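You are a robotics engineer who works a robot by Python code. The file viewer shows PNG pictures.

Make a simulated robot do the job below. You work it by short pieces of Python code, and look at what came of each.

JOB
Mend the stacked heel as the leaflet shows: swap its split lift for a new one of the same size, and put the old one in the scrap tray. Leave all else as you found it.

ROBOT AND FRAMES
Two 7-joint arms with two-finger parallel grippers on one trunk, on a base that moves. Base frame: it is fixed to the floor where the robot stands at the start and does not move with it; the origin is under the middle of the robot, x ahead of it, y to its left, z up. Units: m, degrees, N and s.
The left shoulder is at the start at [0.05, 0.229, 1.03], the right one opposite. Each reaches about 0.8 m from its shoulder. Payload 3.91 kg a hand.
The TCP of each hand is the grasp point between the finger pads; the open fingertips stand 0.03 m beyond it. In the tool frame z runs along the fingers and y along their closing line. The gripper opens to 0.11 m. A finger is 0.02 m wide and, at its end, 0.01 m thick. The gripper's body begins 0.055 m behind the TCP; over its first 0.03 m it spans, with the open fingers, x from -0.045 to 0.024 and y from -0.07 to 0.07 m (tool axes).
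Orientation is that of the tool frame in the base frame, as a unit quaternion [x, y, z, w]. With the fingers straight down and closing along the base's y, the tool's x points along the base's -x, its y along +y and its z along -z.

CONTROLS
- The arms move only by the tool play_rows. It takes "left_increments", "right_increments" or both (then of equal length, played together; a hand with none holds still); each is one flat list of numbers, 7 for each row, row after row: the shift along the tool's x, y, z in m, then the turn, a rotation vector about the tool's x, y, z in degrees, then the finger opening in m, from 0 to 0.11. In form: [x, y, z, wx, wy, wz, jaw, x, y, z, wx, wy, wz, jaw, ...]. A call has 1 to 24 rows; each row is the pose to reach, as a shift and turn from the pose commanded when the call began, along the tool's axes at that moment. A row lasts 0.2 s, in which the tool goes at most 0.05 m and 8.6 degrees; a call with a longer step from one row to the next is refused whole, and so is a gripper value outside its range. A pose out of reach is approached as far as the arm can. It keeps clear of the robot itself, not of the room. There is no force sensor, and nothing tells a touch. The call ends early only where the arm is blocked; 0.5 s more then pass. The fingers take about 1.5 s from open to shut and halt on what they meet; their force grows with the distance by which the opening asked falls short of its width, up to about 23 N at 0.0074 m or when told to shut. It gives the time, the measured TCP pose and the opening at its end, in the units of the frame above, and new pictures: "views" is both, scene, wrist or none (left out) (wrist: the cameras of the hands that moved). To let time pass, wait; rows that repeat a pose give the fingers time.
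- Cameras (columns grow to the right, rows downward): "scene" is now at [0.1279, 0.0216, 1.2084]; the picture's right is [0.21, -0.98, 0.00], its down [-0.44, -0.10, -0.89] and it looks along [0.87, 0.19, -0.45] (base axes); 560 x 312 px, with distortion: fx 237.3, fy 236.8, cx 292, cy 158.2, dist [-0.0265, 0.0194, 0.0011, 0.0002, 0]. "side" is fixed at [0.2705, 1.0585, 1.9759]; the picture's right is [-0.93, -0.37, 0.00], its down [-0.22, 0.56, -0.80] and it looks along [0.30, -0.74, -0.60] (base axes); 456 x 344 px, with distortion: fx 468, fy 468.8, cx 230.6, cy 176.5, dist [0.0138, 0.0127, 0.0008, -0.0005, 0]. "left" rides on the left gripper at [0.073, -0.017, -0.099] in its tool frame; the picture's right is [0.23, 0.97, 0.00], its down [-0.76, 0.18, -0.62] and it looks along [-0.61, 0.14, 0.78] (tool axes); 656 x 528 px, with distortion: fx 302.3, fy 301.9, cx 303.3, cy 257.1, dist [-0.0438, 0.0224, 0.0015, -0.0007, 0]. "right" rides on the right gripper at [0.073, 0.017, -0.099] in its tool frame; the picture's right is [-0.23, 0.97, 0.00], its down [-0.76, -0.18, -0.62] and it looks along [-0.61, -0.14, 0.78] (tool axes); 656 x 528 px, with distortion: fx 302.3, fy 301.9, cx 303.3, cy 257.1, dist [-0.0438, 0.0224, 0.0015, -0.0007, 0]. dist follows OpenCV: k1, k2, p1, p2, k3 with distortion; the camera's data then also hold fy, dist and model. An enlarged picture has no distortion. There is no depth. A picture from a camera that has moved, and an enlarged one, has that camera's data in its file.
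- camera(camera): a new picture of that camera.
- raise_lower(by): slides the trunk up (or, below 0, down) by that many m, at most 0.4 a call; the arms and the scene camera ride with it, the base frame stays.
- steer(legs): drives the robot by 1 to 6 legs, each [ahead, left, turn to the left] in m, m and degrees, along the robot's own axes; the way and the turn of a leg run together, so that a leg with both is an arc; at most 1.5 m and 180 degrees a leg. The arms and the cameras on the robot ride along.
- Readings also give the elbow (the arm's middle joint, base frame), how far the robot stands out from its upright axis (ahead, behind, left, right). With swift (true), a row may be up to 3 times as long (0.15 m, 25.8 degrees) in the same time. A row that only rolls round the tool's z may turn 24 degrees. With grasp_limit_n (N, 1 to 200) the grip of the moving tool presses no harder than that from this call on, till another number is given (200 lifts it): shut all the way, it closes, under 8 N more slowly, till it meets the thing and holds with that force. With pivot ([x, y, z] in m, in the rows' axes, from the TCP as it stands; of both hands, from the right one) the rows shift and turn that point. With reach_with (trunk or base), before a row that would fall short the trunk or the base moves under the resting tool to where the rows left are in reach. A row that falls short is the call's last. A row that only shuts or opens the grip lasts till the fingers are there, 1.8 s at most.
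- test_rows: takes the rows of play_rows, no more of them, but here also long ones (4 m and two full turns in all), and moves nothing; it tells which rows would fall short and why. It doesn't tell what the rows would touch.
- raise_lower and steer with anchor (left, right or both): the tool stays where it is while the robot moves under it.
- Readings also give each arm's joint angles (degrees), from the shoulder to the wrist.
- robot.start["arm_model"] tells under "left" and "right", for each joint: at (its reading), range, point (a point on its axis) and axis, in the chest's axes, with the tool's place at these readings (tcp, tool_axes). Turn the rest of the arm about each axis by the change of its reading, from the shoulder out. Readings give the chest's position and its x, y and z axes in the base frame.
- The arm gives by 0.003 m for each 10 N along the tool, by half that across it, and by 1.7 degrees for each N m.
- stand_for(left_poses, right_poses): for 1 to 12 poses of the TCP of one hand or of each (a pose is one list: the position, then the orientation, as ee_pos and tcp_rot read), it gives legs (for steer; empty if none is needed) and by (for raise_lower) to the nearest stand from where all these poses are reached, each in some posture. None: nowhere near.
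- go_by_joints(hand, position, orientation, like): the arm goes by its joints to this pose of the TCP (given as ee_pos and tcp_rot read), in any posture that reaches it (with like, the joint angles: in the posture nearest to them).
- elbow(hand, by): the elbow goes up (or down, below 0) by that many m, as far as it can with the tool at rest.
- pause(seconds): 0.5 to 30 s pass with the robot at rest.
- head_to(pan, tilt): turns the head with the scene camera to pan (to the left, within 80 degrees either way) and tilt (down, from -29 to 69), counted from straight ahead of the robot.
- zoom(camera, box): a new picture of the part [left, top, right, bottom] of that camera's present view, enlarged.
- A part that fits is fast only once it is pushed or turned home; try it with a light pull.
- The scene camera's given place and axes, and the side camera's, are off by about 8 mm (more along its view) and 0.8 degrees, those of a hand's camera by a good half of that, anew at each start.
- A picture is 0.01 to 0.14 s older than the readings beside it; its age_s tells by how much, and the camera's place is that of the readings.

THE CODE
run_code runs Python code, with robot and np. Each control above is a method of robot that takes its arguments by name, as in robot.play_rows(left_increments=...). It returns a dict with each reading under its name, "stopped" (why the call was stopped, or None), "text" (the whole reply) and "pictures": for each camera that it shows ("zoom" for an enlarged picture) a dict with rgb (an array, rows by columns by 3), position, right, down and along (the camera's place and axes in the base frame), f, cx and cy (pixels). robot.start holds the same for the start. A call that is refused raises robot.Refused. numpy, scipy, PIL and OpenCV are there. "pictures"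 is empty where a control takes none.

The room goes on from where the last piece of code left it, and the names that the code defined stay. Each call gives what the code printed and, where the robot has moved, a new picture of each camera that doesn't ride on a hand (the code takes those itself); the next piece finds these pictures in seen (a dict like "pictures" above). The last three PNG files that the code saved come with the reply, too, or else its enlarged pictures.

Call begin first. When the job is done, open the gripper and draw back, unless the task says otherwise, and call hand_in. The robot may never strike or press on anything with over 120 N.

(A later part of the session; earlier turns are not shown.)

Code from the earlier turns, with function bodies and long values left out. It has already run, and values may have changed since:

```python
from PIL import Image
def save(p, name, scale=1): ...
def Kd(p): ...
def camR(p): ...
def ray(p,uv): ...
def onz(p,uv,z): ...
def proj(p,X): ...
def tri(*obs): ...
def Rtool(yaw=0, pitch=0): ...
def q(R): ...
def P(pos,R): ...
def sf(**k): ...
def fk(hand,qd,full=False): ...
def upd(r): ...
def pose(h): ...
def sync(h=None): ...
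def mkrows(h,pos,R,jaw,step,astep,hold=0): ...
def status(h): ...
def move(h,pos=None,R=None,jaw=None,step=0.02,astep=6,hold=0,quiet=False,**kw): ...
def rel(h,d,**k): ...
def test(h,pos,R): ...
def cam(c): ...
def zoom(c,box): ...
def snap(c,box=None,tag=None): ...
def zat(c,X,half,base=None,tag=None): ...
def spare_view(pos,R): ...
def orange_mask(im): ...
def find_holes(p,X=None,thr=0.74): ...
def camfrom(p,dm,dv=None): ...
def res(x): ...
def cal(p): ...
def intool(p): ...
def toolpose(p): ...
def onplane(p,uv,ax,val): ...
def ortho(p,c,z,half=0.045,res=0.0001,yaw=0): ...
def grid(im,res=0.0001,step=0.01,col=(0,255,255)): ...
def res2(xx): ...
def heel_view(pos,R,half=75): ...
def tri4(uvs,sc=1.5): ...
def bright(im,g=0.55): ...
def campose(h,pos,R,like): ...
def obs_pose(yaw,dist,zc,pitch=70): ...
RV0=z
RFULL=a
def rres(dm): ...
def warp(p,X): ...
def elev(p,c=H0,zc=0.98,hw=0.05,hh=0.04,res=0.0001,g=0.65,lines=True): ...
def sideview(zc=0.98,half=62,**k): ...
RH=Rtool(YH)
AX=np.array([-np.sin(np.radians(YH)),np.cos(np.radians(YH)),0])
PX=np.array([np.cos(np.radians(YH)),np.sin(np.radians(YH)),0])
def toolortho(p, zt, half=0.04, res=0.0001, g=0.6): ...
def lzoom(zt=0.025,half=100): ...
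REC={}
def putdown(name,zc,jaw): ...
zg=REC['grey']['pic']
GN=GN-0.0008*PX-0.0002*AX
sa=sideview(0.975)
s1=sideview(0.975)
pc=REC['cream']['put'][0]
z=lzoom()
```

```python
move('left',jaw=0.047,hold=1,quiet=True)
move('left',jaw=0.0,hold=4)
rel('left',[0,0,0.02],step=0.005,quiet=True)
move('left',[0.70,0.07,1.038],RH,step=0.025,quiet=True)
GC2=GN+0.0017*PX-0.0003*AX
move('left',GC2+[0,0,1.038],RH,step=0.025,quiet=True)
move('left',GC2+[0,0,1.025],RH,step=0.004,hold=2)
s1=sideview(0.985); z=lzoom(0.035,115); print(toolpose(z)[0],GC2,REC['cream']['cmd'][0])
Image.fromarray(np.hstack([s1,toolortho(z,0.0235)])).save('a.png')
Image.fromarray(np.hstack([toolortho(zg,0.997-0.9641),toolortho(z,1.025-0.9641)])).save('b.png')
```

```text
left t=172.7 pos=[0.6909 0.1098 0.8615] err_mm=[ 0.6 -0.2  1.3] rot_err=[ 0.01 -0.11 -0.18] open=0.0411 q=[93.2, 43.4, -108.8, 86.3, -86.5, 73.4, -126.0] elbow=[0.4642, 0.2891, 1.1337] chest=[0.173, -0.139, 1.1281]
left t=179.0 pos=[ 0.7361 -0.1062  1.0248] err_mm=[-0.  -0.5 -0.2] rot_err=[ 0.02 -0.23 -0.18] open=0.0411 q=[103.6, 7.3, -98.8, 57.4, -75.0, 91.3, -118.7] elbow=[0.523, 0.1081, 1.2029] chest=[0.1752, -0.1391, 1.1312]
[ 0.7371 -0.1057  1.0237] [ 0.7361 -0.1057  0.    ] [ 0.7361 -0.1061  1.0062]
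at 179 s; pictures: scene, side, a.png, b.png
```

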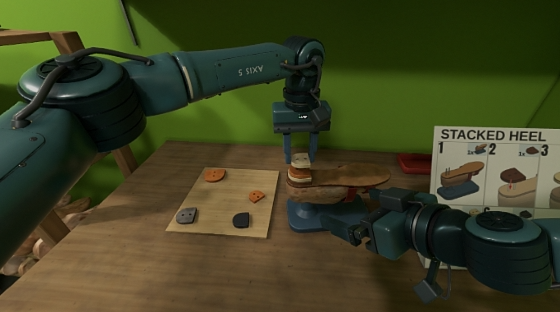

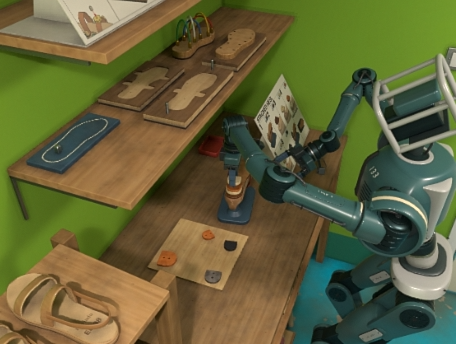

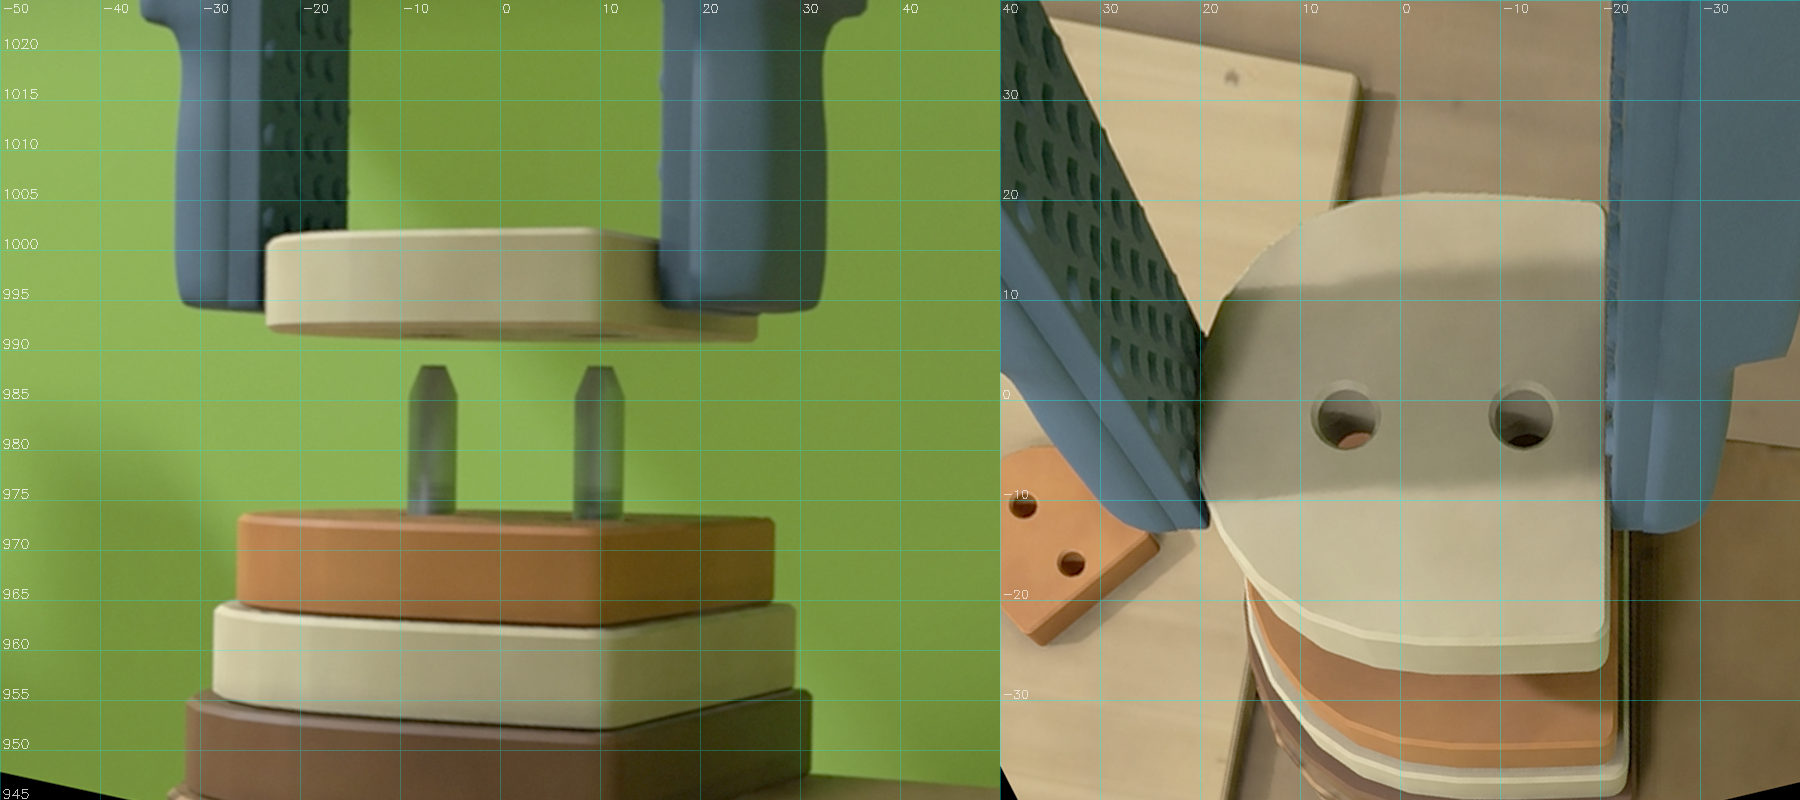

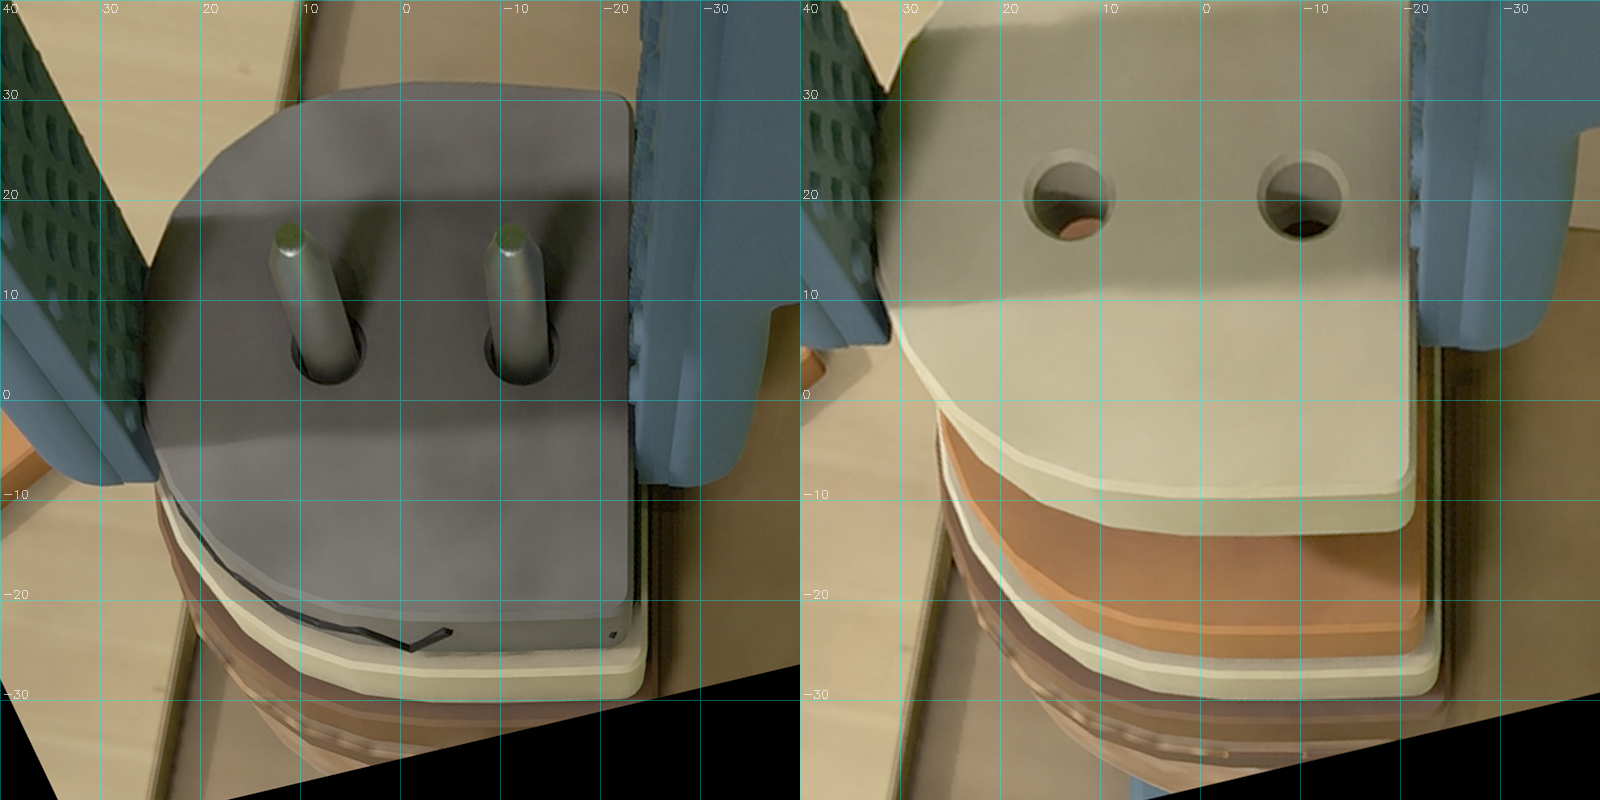

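```python
GC2=GC2+0.0006*PX+0.0005*AX
move('left',GC2+[0,0,1.017],RH,step=0.001,hold=1)
sa=sideview(0.985)
Image.fromarray(sa).save('a.png')
z=lzoom(); Image.fromarray(toolortho(z,0.0235)).save('b.png')
```

```text
left t=181.1 pos=[ 0.737  -0.1055  1.0164] err_mm=[ 0.4 -0.4 -0.6] rot_err=[ 0.02 -0.23 -0.18] open=0.0411 q=[103.0, 7.6, -99.0, 58.0, -75.4, 90.6, -118.6] elbow=[0.5267, 0.1117, 1.1974] chest=[0.1752, -0.1391, 1.1312]
at 181 s; pictures: scene, side, a.png, b.png
```

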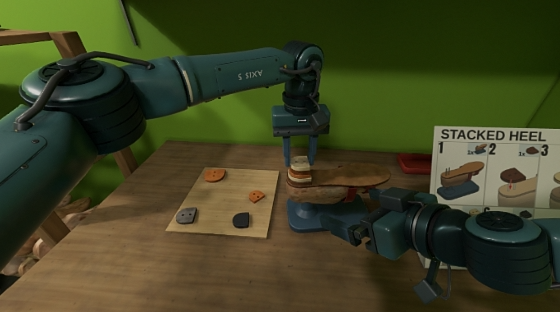

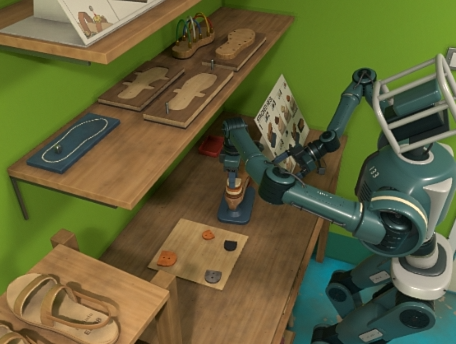

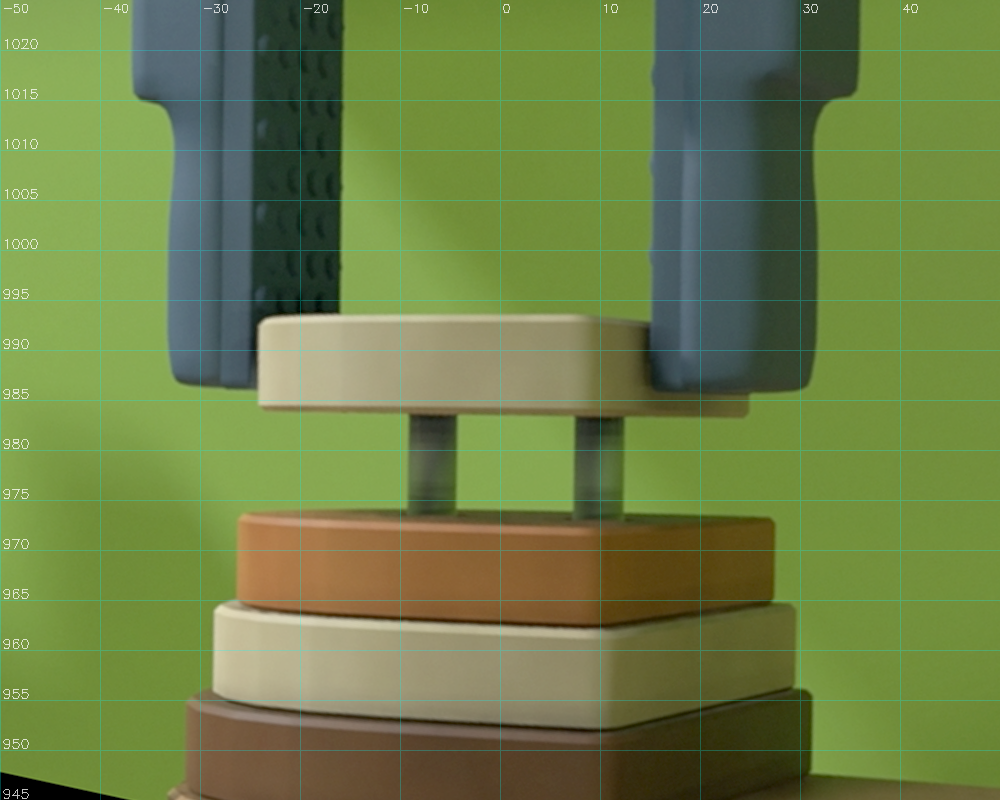

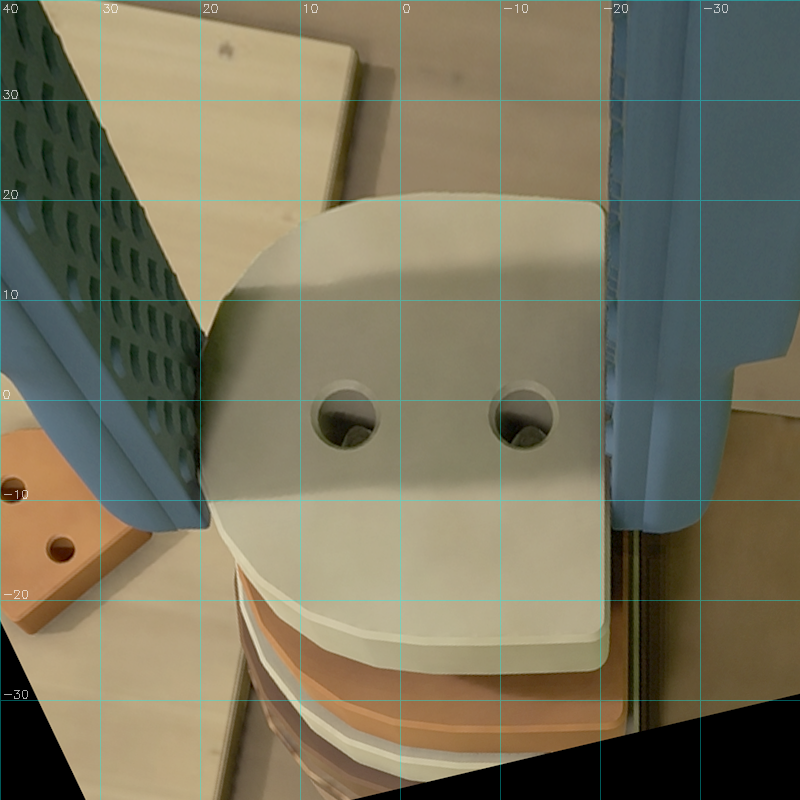

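```python
move('left',GC2+[0,0,1.0045],RH,step=0.001,hold=3)
sa=sideview(0.98)
move('left',GC2+[0,0,1.0065],RH,step=0.001,quiet=True)
move('left',jaw=0.058,hold=3,quiet=True)
move('left',GC2+[0,0,1.037],RH,step=0.008,hold=1)
Image.fromarray(np.hstack([sa[:,:900],sideview(0.98)[:,100:900]])).save('a.png')
pb=REC['black']['put'][0]
move('left',[pb[0],pb[1]+0.01,1.035],RH,step=0.03,quiet=True)
move('left',[pb[0],pb[1],0.88],RH,step=0.025,quiet=True)
move('left',[pb[0],pb[1],0.860],RH,step=0.004,hold=2)
z=lzoom(); print(toolpose(z)[0]); Image.fromarray(toolortho(z,0.0215)).save('b.png')
```

```text
left t=184.4 pos=[ 0.7371 -0.1055  1.0071] err_mm=[ 0.5 -0.4  2.6] rot_err=[-0.09 -0.24 -0.18] open=0.0411 q=[102.0, 7.9, -99.3, 58.6, -75.9, 89.6, -118.2] elbow=[0.5269, 0.1119, 1.1952] chest=[0.1749, -0.1391, 1.1312]
left t=187.6 pos=[ 0.7357 -0.1058  1.0374] err_mm=[-0.9 -0.7  0.4] rot_err=[ 0.01 -0.11 -0.18] open=0.0582 q=[104.5, 7.0, -98.0, 56.4, -74.7, 92.7, -119.2] elbow=[0.5285, 0.1046, 1.205] chest=[0.1752, -0.139, 1.1312]
left t=192.5 pos=[0.6903 0.0346 0.8597] err_mm=[ 0.3 -0.4 -0.3] rot_err=[ 0.01 -0.11 -0.18] open=0.0582 q=[92.5, 34.0, -107.7, 85.6, -86.6, 73.7, -117.2] elbow=[0.4918, 0.2482, 1.1367] chest=[0.173, -0.1402, 1.1266]
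[0.6911 0.0347 0.8606]
at 193 s; pictures: scene, side, a.png, b.png
```

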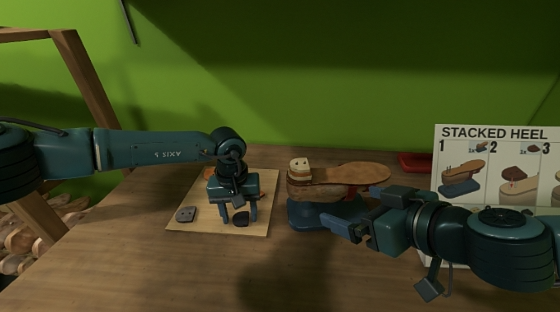

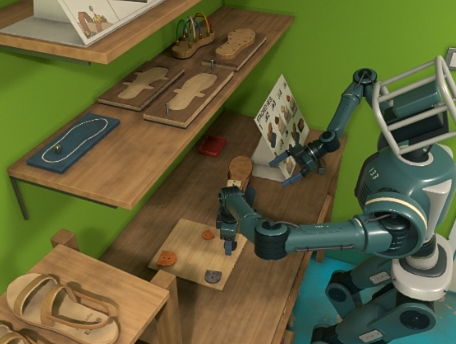

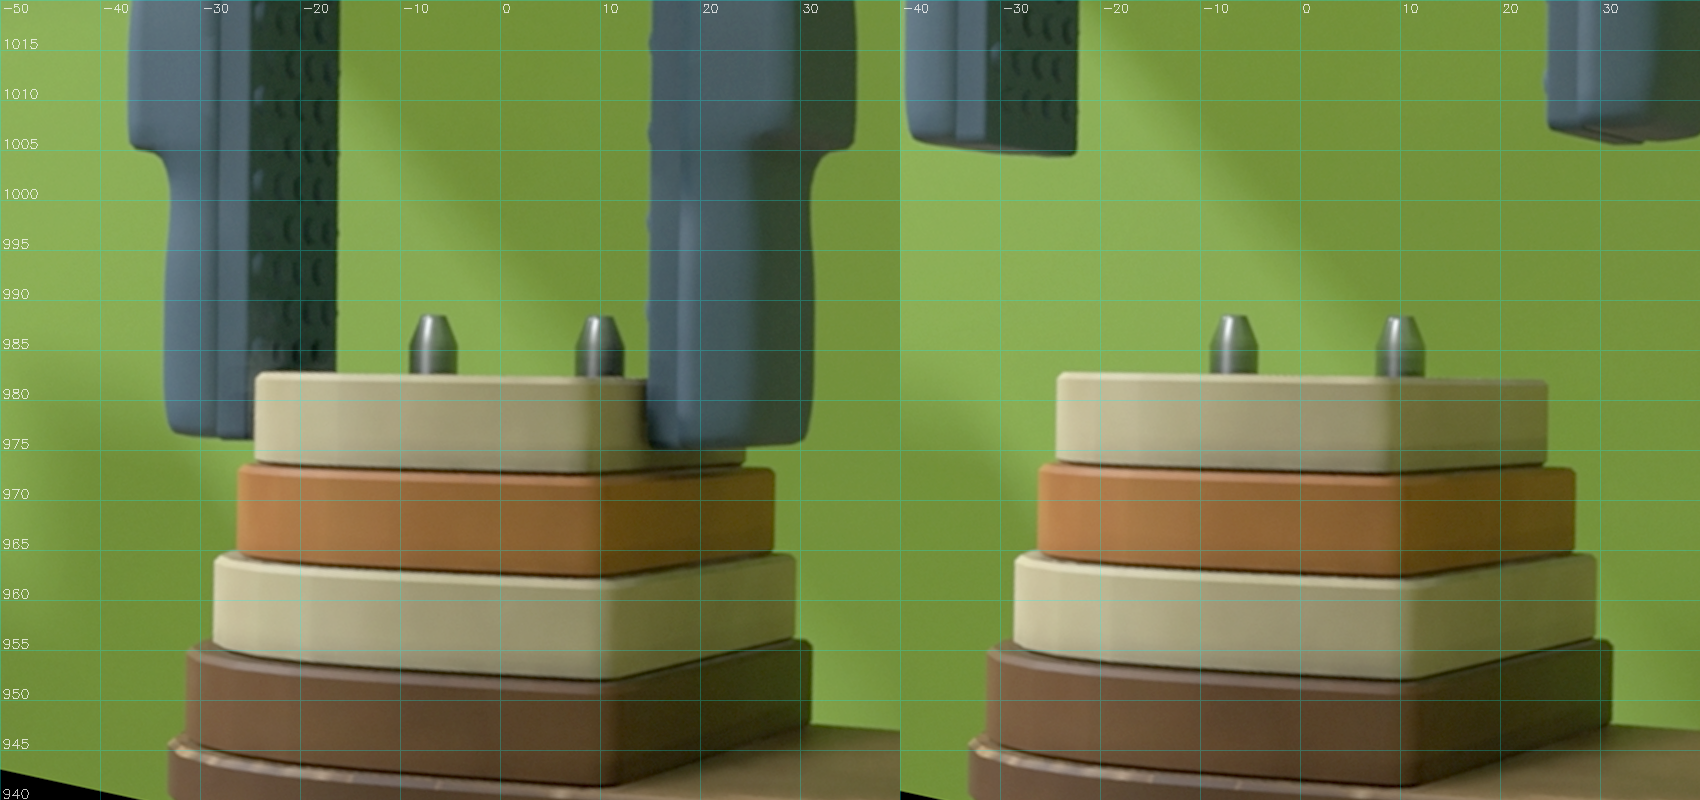

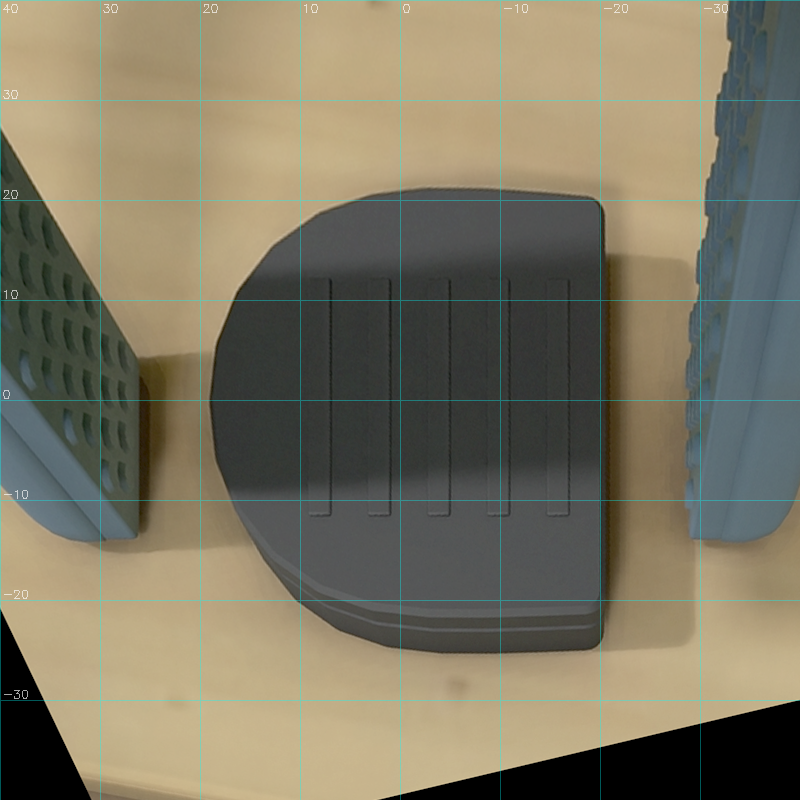

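```python
move('left',jaw=0.045,hold=1,quiet=True)
move('left',jaw=0.0,hold=4)
rel('left',[0,0,0.02],step=0.005,quiet=True)
move('left',[0.695,0.04,1.038],RH,step=0.025,quiet=True)
GB2=REC['black']['cmd'][0]*[1,1,0]
move('left',GB2+[0,0,1.038],RH,step=0.025,quiet=True)
move('left',GB2+[0,0,1.025],RH,step=0.004,hold=2)
s1=sideview(0.985); z=lzoom(0.035,115); print(toolpose(z)[0])
Image.fromarray(np.hstack([s1,toolortho(z,0.0215)])).save('a.png')
Image.fromarray(np.hstack([toolortho(REC['black']['pic'],1.0155-0.9641),toolortho(z,1.025-0.9641)])).save('b.png')
```

```text
left t=194.7 pos=[0.6903 0.0346 0.8597] err_mm=[ 0.3 -0.4 -0.3] rot_err=[-0.1  -0.13 -0.18] open=0.0392 q=[92.5, 34.0, -107.7, 85.6, -86.6, 73.7, -117.2] elbow=[0.4904, 0.2448, 1.1329] chest=[0.173, -0.1402, 1.1266]
left t=200.8 pos=[ 0.7359 -0.105   1.0237] err_mm=[ 0.2  1.5 -1.3] rot_err=[-0.1  -0.13 -0.18] open=0.0393 q=[104.0, 7.5, -98.7, 57.7, -74.7, 91.6, -118.6] elbow=[0.5244, 0.1109, 1.2021] chest=[0.1729, -0.1401, 1.1292]
[ 0.7358 -0.1062  1.0258]
at 201 s; pictures: scene, side, a.png, b.png
```

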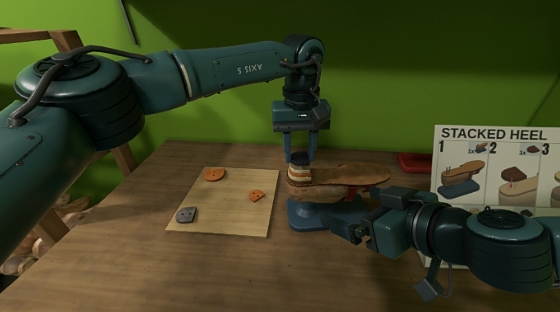

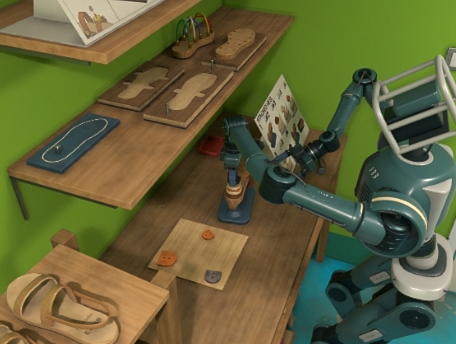

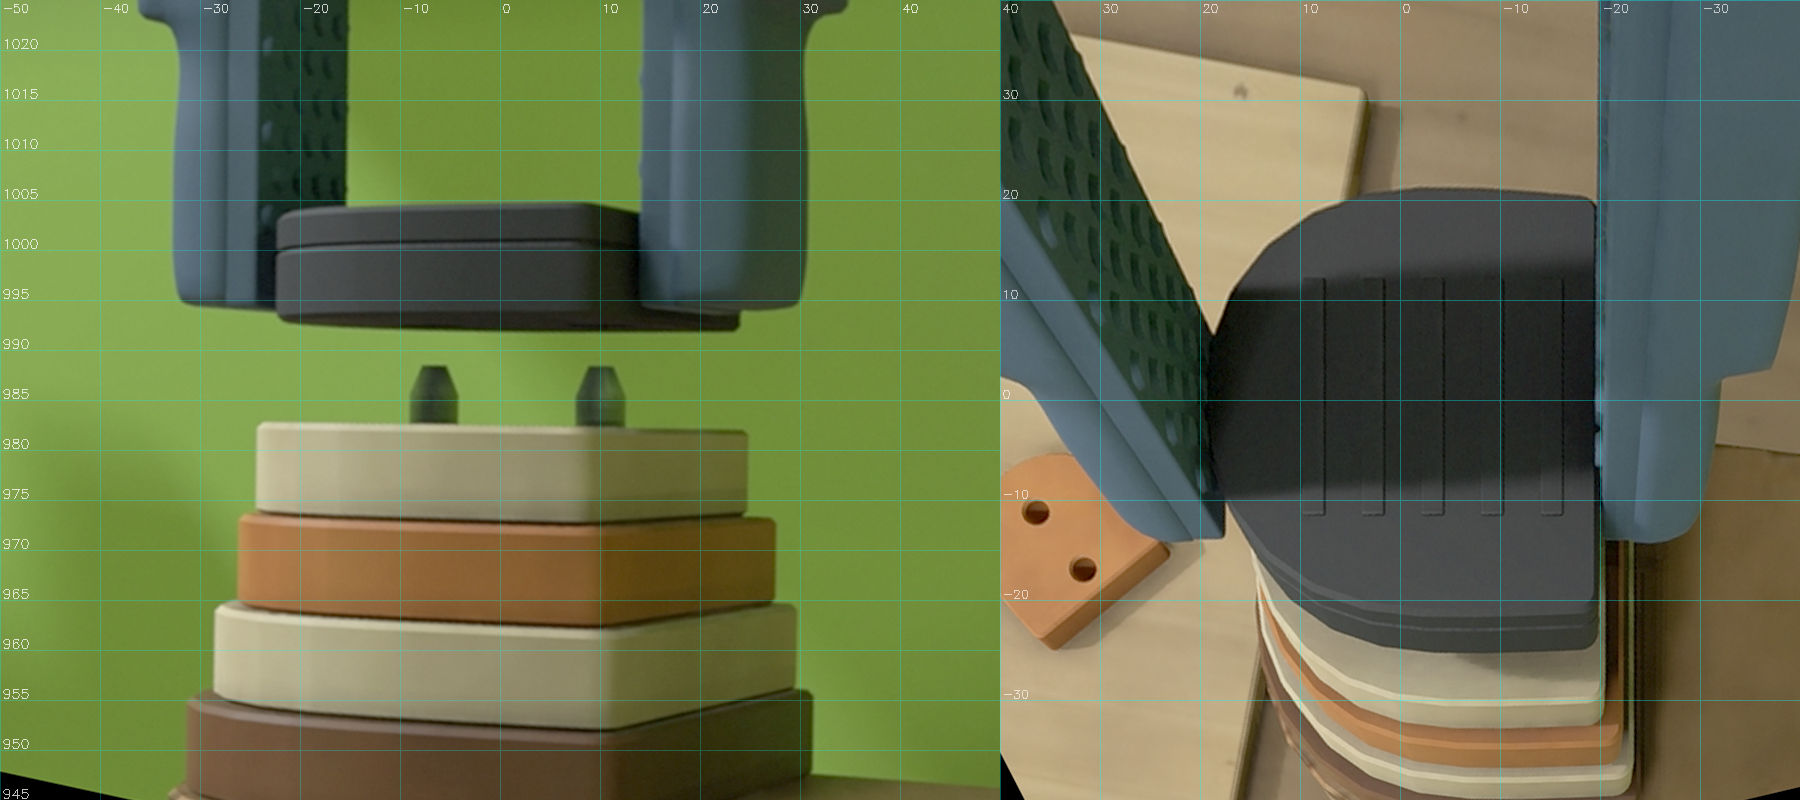

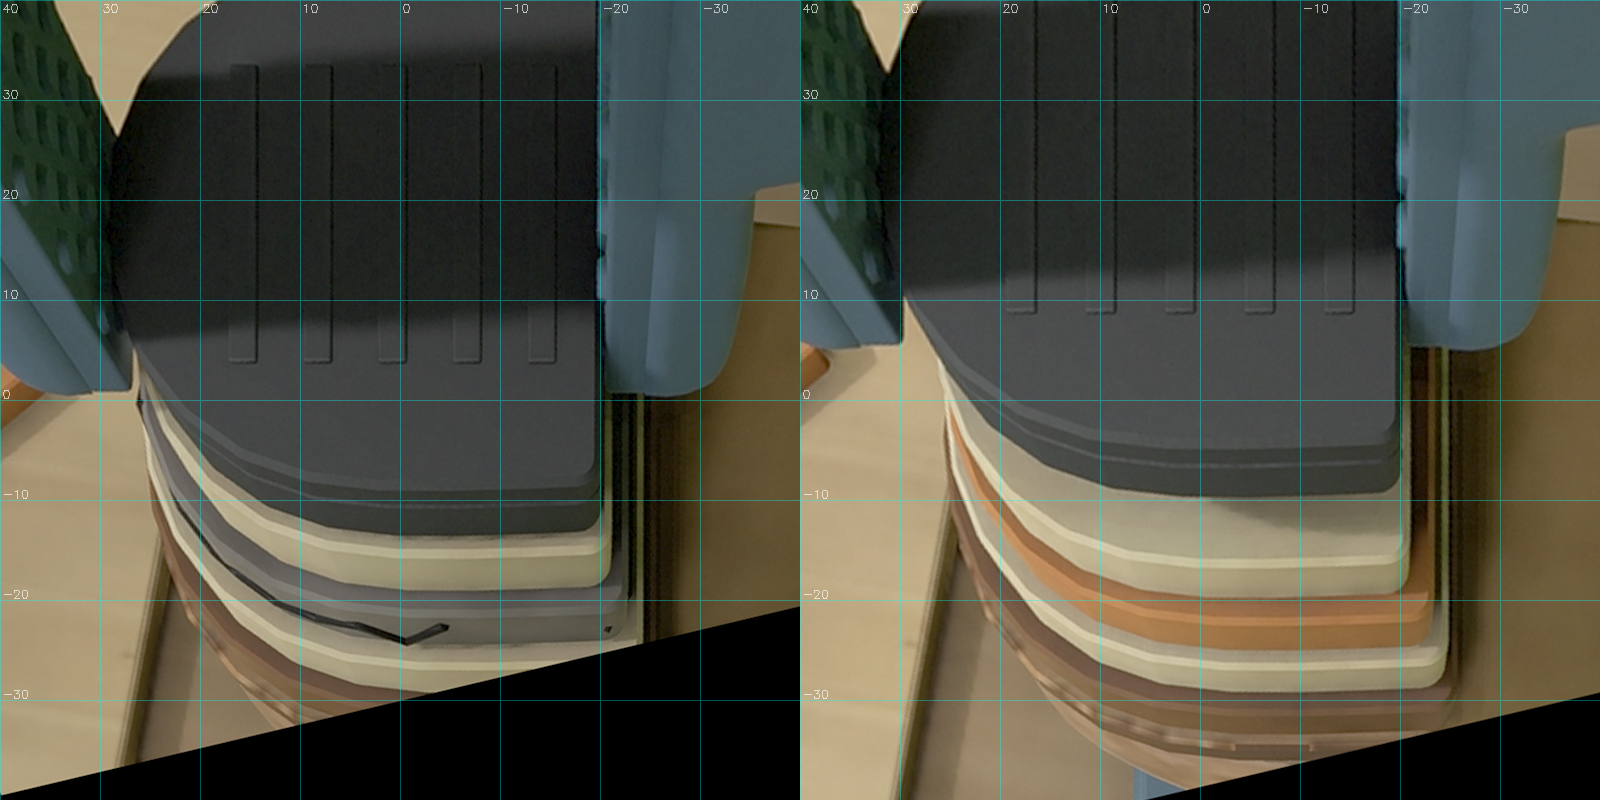

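```python
GB2=GB2-0.0004*AX
move('left',GB2+[0,0,1.016],RH,step=0.001,hold=2)
sa=sideview(0.985)
move('left',GB2+[0,0,1.0115],RH,step=0.0008,hold=3)
sb=sideview(0.985)
Image.fromarray(np.hstack([sa[:,:900],sb[:,100:900]])).save('a.png')
z=lzoom(); Image.fromarray(toolortho(z,0.0215)).save('b.png')
```

```text
left t=203.3 pos=[ 0.7358 -0.107   1.0184] err_mm=[ 0.  -0.1  2.4] rot_err=[ 0.01 -0.11 -0.18] open=0.0393 q=[103.2, 7.4, -99.0, 57.7, -75.1, 90.9, -118.5] elbow=[0.5267, 0.1106, 1.195] chest=[0.1728, -0.14, 1.1292]
left t=205.2 pos=[ 0.7348 -0.1063  1.0152] err_mm=[-1.   0.6  3.7] rot_err=[ 0.02 -0.23 -0.07] open=0.0393 q=[103.1, 7.5, -99.0, 58.1, -75.3, 90.7, -118.3] elbow=[0.5281, 0.1092, 1.1953] chest=[0.174, -0.1383, 1.1282]
at 205 s; pictures: scene, side, a.png, b.png
```

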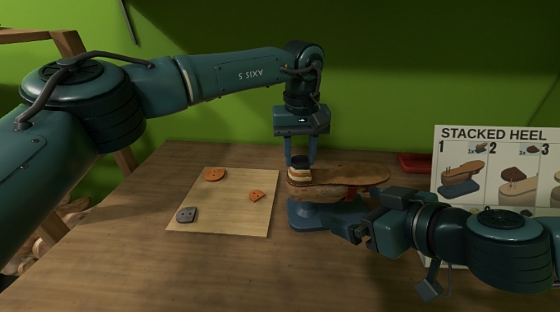

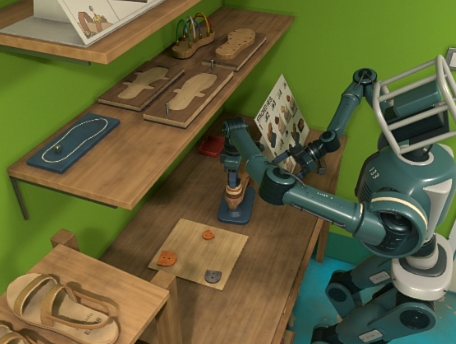

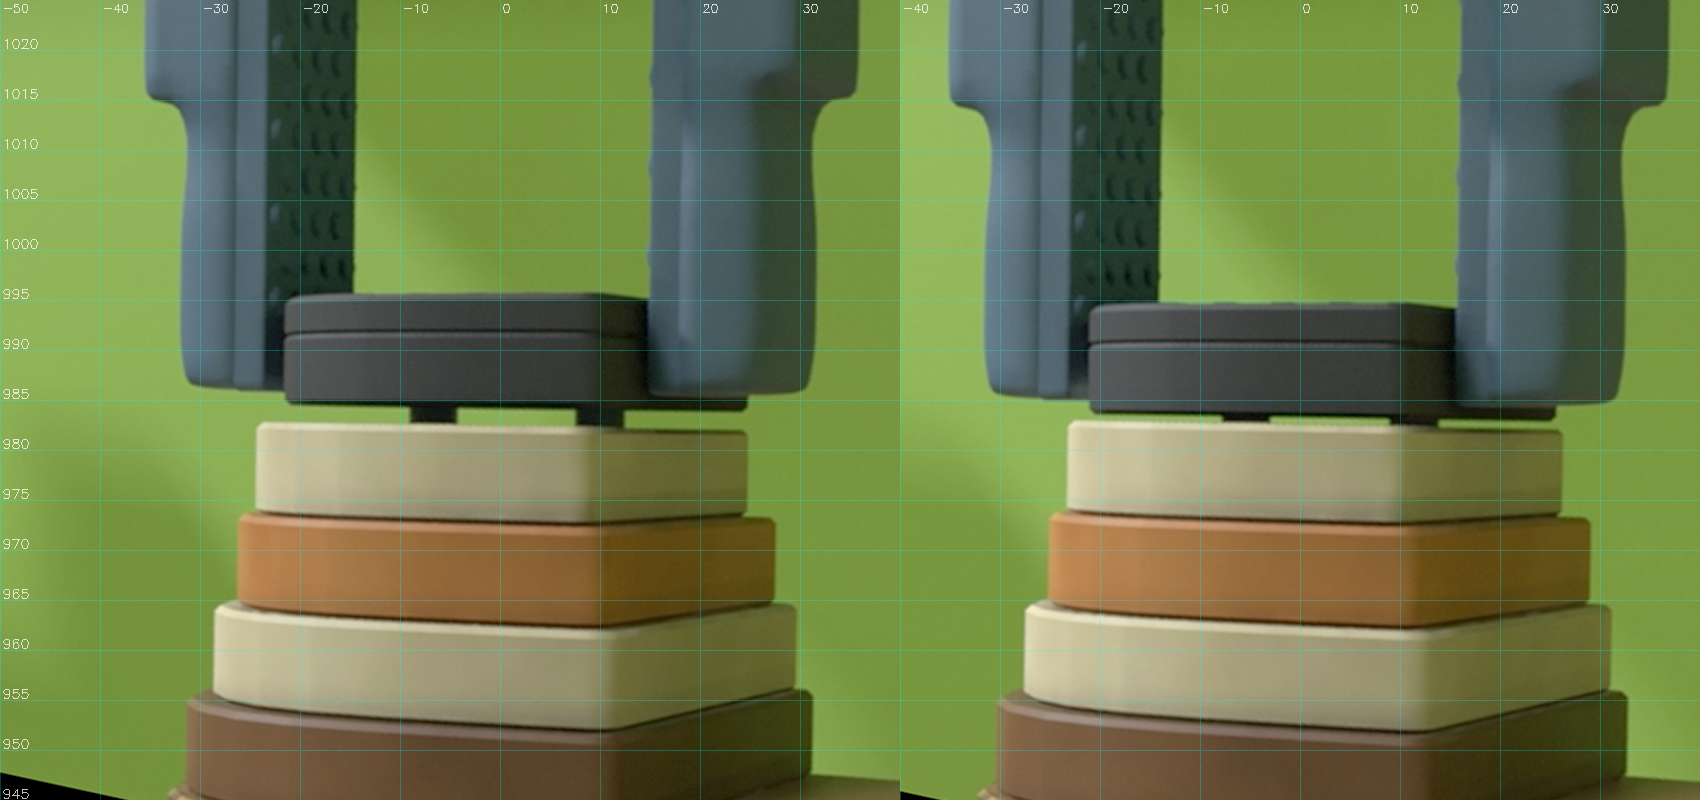

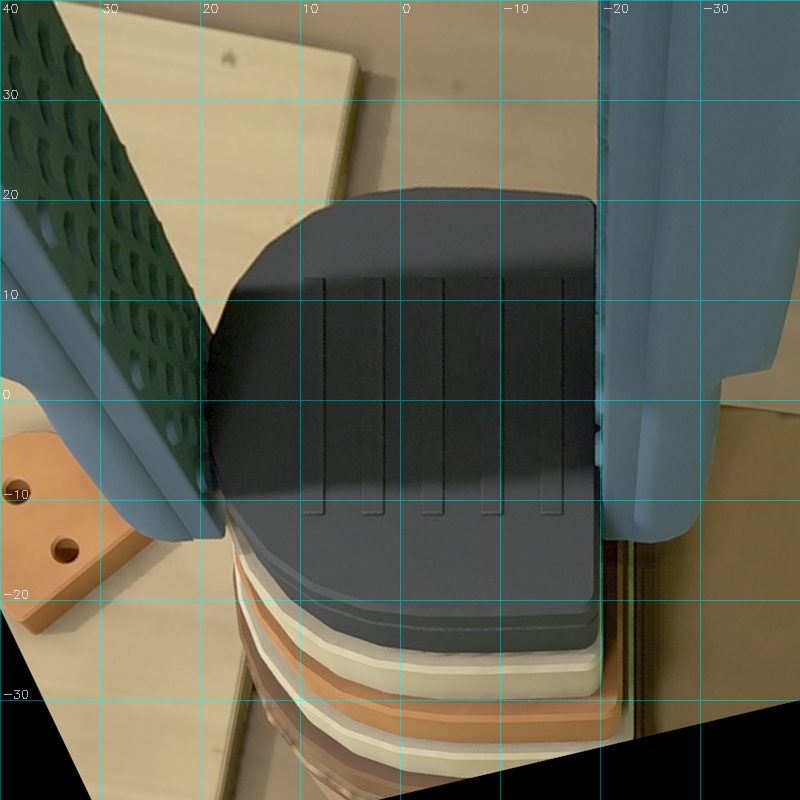

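```python
ims=[]
for zc in (1.0150,1.0160,1.0170):
    move('left',GB2+[0,0,zc],RH,step=0.001,hold=2)
    ims.append(sideview(0.985)[200:600,100:900])
Image.fromarray(np.vstack(ims)).save('a.png')
```

```text
left t=206.5 pos=[ 0.7348 -0.1063  1.0152] err_mm=[-1.   0.6  0.2] rot_err=[ 0.02 -0.23 -0.18] open=0.0393 q=[103.1, 7.5, -99.0, 58.1, -75.3, 90.8, -118.3] elbow=[0.5281, 0.1092, 1.1953] chest=[0.1744, -0.1382, 1.1282]
left t=207.2 pos=[ 0.7348 -0.1063  1.0152] err_mm=[-1.   0.6 -0.8] rot_err=[ 0.02 -0.23 -0.18] open=0.0393 q=[103.2, 7.6, -99.0, 58.4, -75.3, 90.7, -118.1] elbow=[0.5272, 0.1101, 1.1962] chest=[0.1747, -0.1395, 1.1294]
left t=207.9 pos=[ 0.7349 -0.1063  1.0152] err_mm=[-0.9  0.6 -1.8] rot_err=[ 0.13 -0.1  -0.18] open=0.0393 q=[103.2, 7.5, -99.0, 58.1, -75.3, 90.8, -118.3] elbow=[0.5288, 0.1103, 1.1979] chest=[0.1746, -0.1395, 1.1294]
at 208 s; pictures: scene, side, a.png
```

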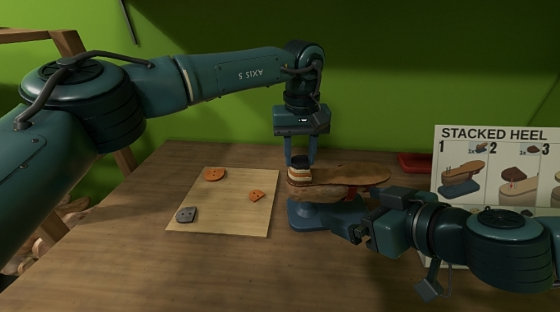

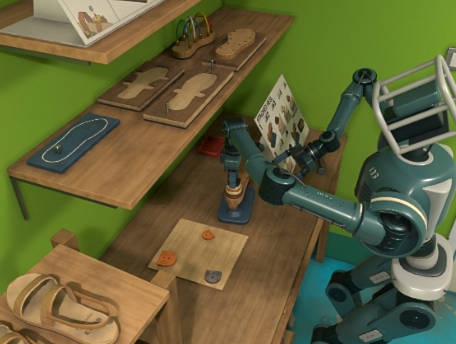

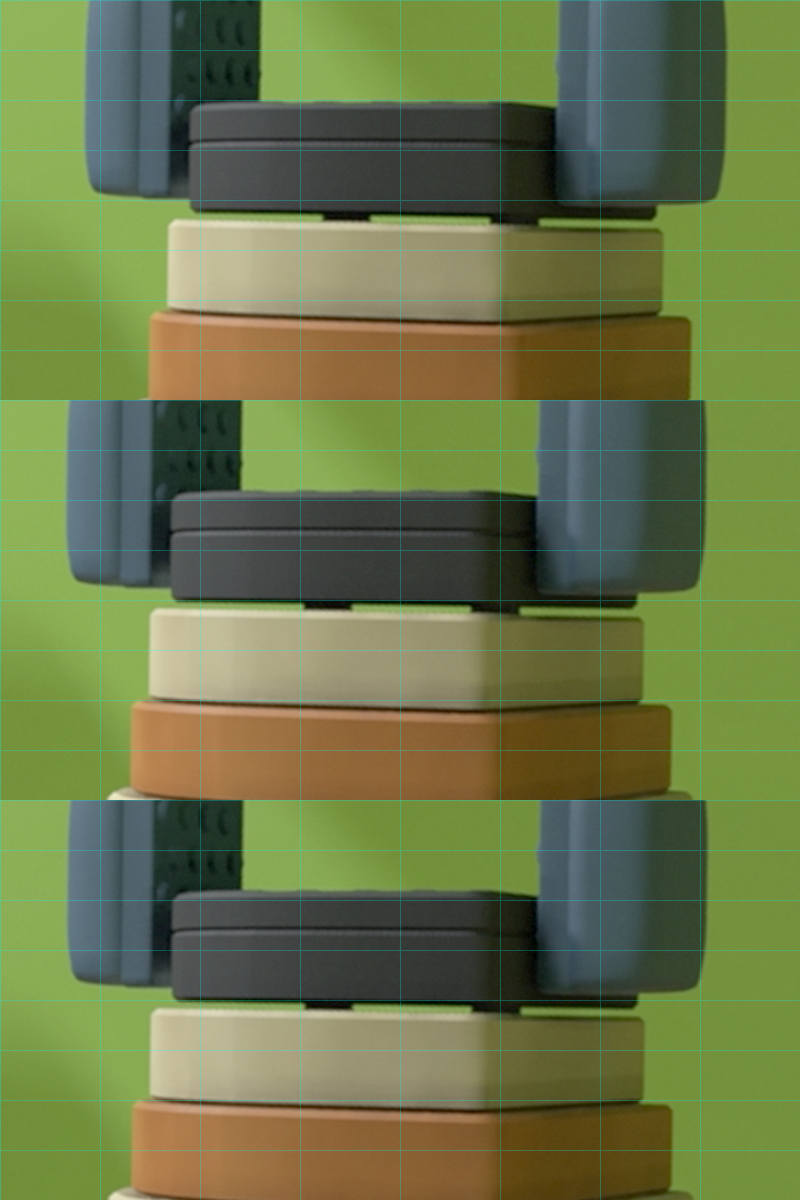

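```python
move('left',GB2+[0,0,1.012],RH,step=0.001,hold=2,quiet=True)
move('left',GB2+[0,0,1.0150],RH,step=0.001,hold=1,quiet=True)
move('left',jaw=0.06,hold=3,quiet=True)
move('left',GB2+[0,0,1.045],RH,step=0.008,hold=1)
z=lzoom(0.05); Image.fromarray(toolortho(z,0.0515)).save('b.png')
move('left',[0.69,0.05,1.04],RH,step=0.025,quiet=True)
RV1=zat('right',[0.736,-0.108,0.975],55,RFULL)
Image.fromarray(np.hstack([elev(cal(RV0),zc=0.972,hw=0.04),elev(cal(RV1),zc=0.972,hw=0.04)])).save('a.png')
upd(robot.head_to(pan=-25,tilt=33)); T0=snap('scene')
TZ=zat('scene',[1.0,-0.53,0.84],50,T0); save(TZ,'c.png',2)
```

```text
left t=212.9 pos=[ 0.7353 -0.1072  1.0441] err_mm=[-0.5 -0.3 -0.9] rot_err=[ 0.01 -0.11 -0.18] open=0.0607 q=[106.1, 6.5, -99.0, 55.7, -72.8, 93.1, -119.6] elbow=[0.5236, 0.1049, 1.212] chest=[0.1726, -0.1382, 1.1295]
at 216 s; pictures: scene, side, b.png, a.png, c.png
```

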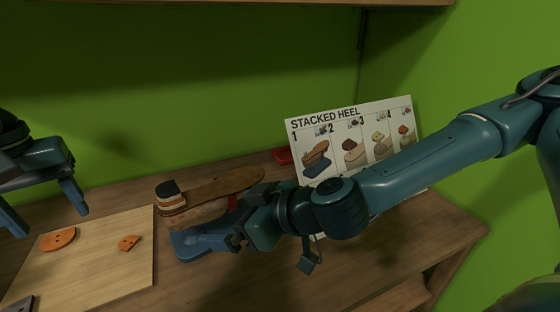

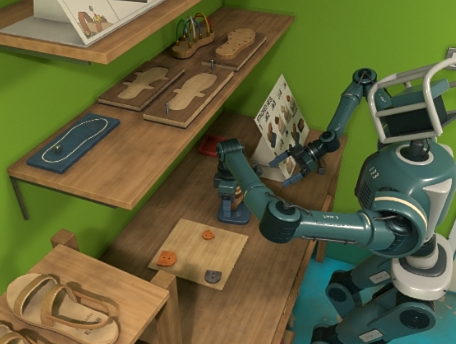

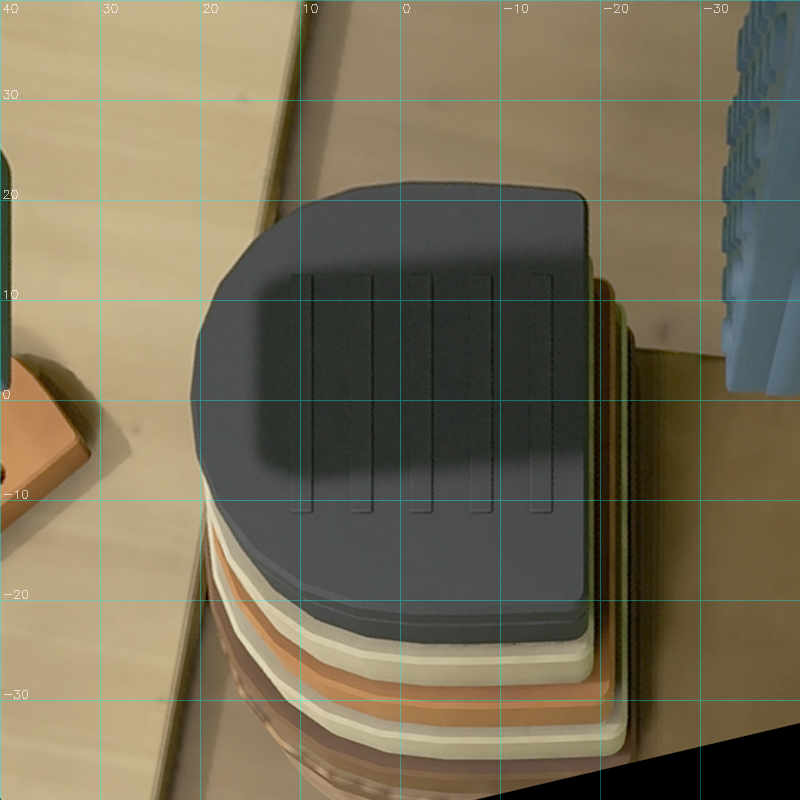

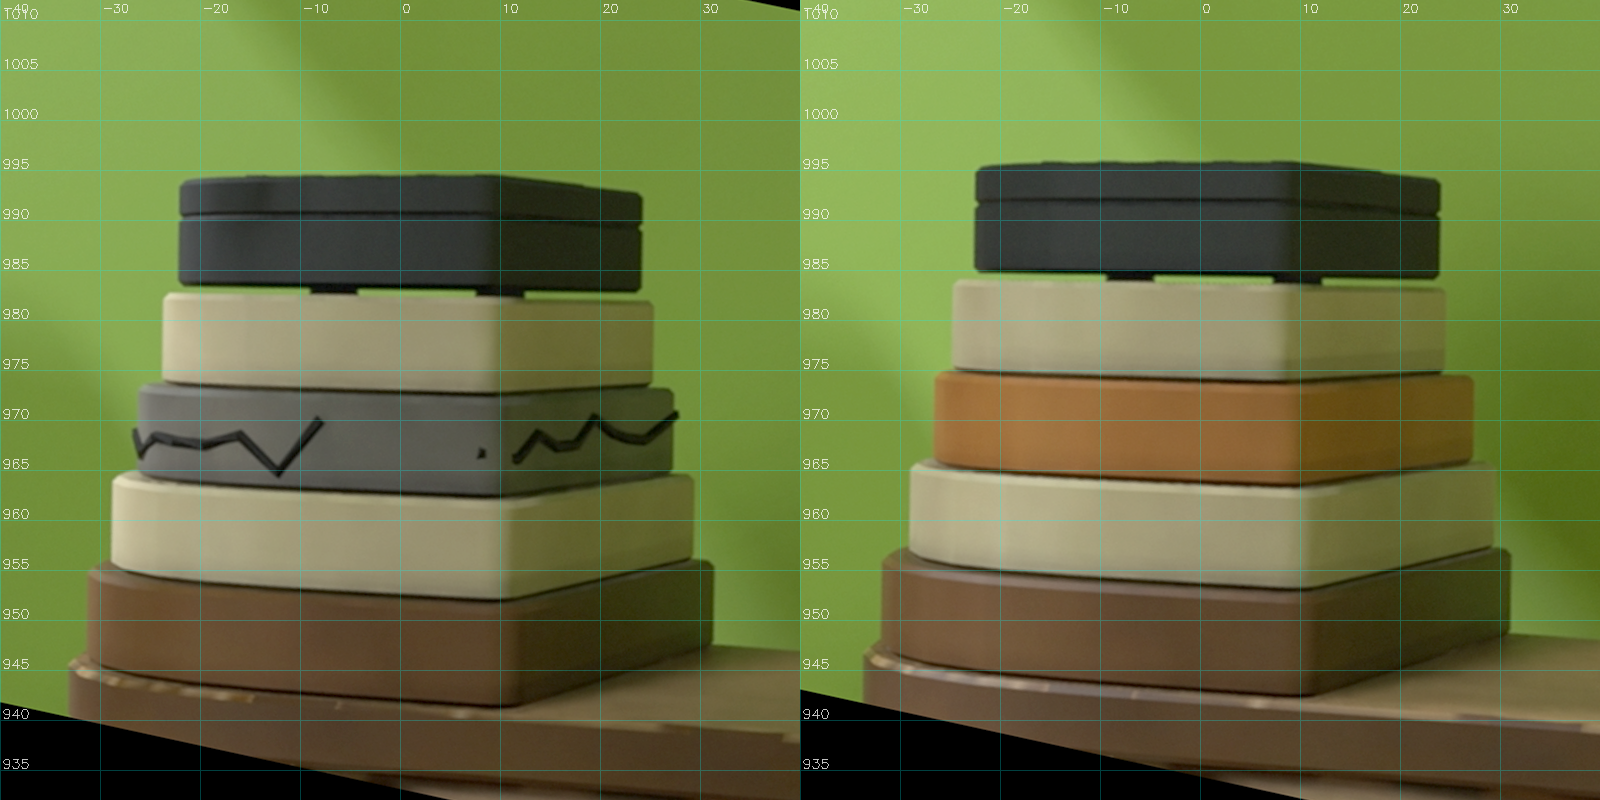

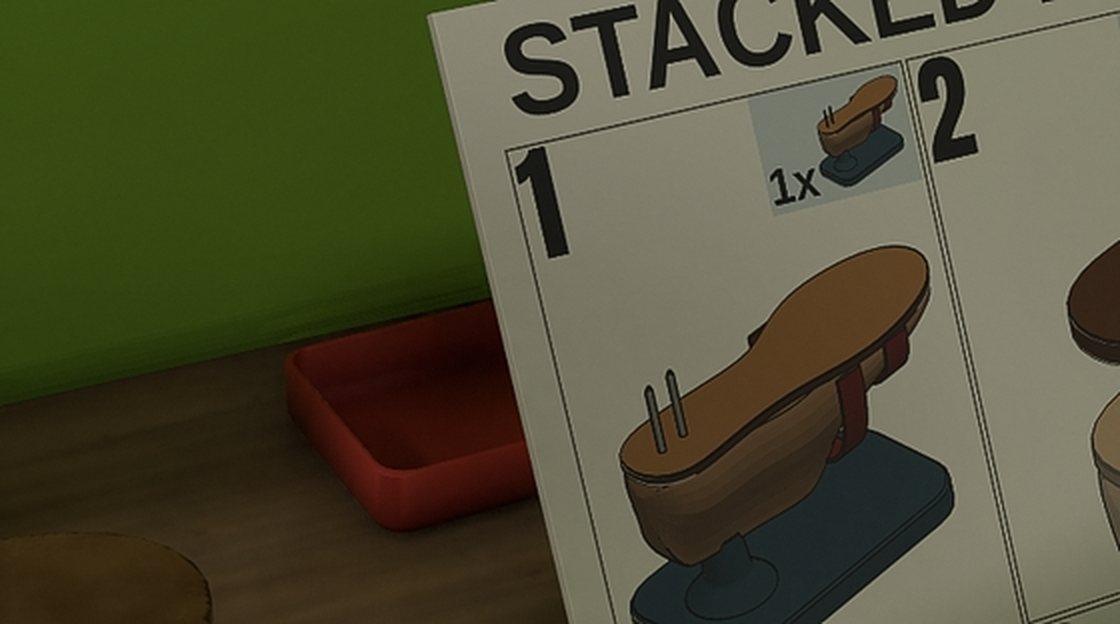

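```python
print(test('right',[0.58,-0.29,1.10],Rtool(35,50)))
move('right',[0.58,-0.29,1.10],Rtool(35,50),astep=8)
print(test('right',[0.50,-0.37,1.10],Rtool(10,0)))
move('right',[0.50,-0.37,1.10],Rtool(10,0),astep=8)
print(test('left',[0.72,0.0,1.06],Rtool(-35,20)), test('left',[0.70,-0.2,1.07],Rtool(-25,20)))
```

```text
every row is in reach
right t=217.9 pos=[ 0.5787 -0.2892  1.0973] err_mm=[-1.3  0.8 -2.7] rot_err=[-0.03  0.14 -0.06] open=0.1097 q=[-20.9, 124.3, 35.8, 138.4, -98.8, 32.4, -129.1] elbow=[0.3041, -0.6195, 1.2958] chest=[0.1728, -0.1382, 1.1294]
every row is in reach
right t=219.6 pos=[ 0.4988 -0.3687  1.0967] err_mm=[-1.2  1.3 -3.3] rot_err=[-0.03  0.34  0.21] open=0.1097 q=[-14.9, 133.8, 35.2, 124.7, -47.1, 77.4, -140.9] elbow=[0.2974, -0.5852, 1.3409] chest=[0.1728, -0.1381, 1.1294]
every row is in reach every row is in reach
at 220 s; pictures: scene, side
```

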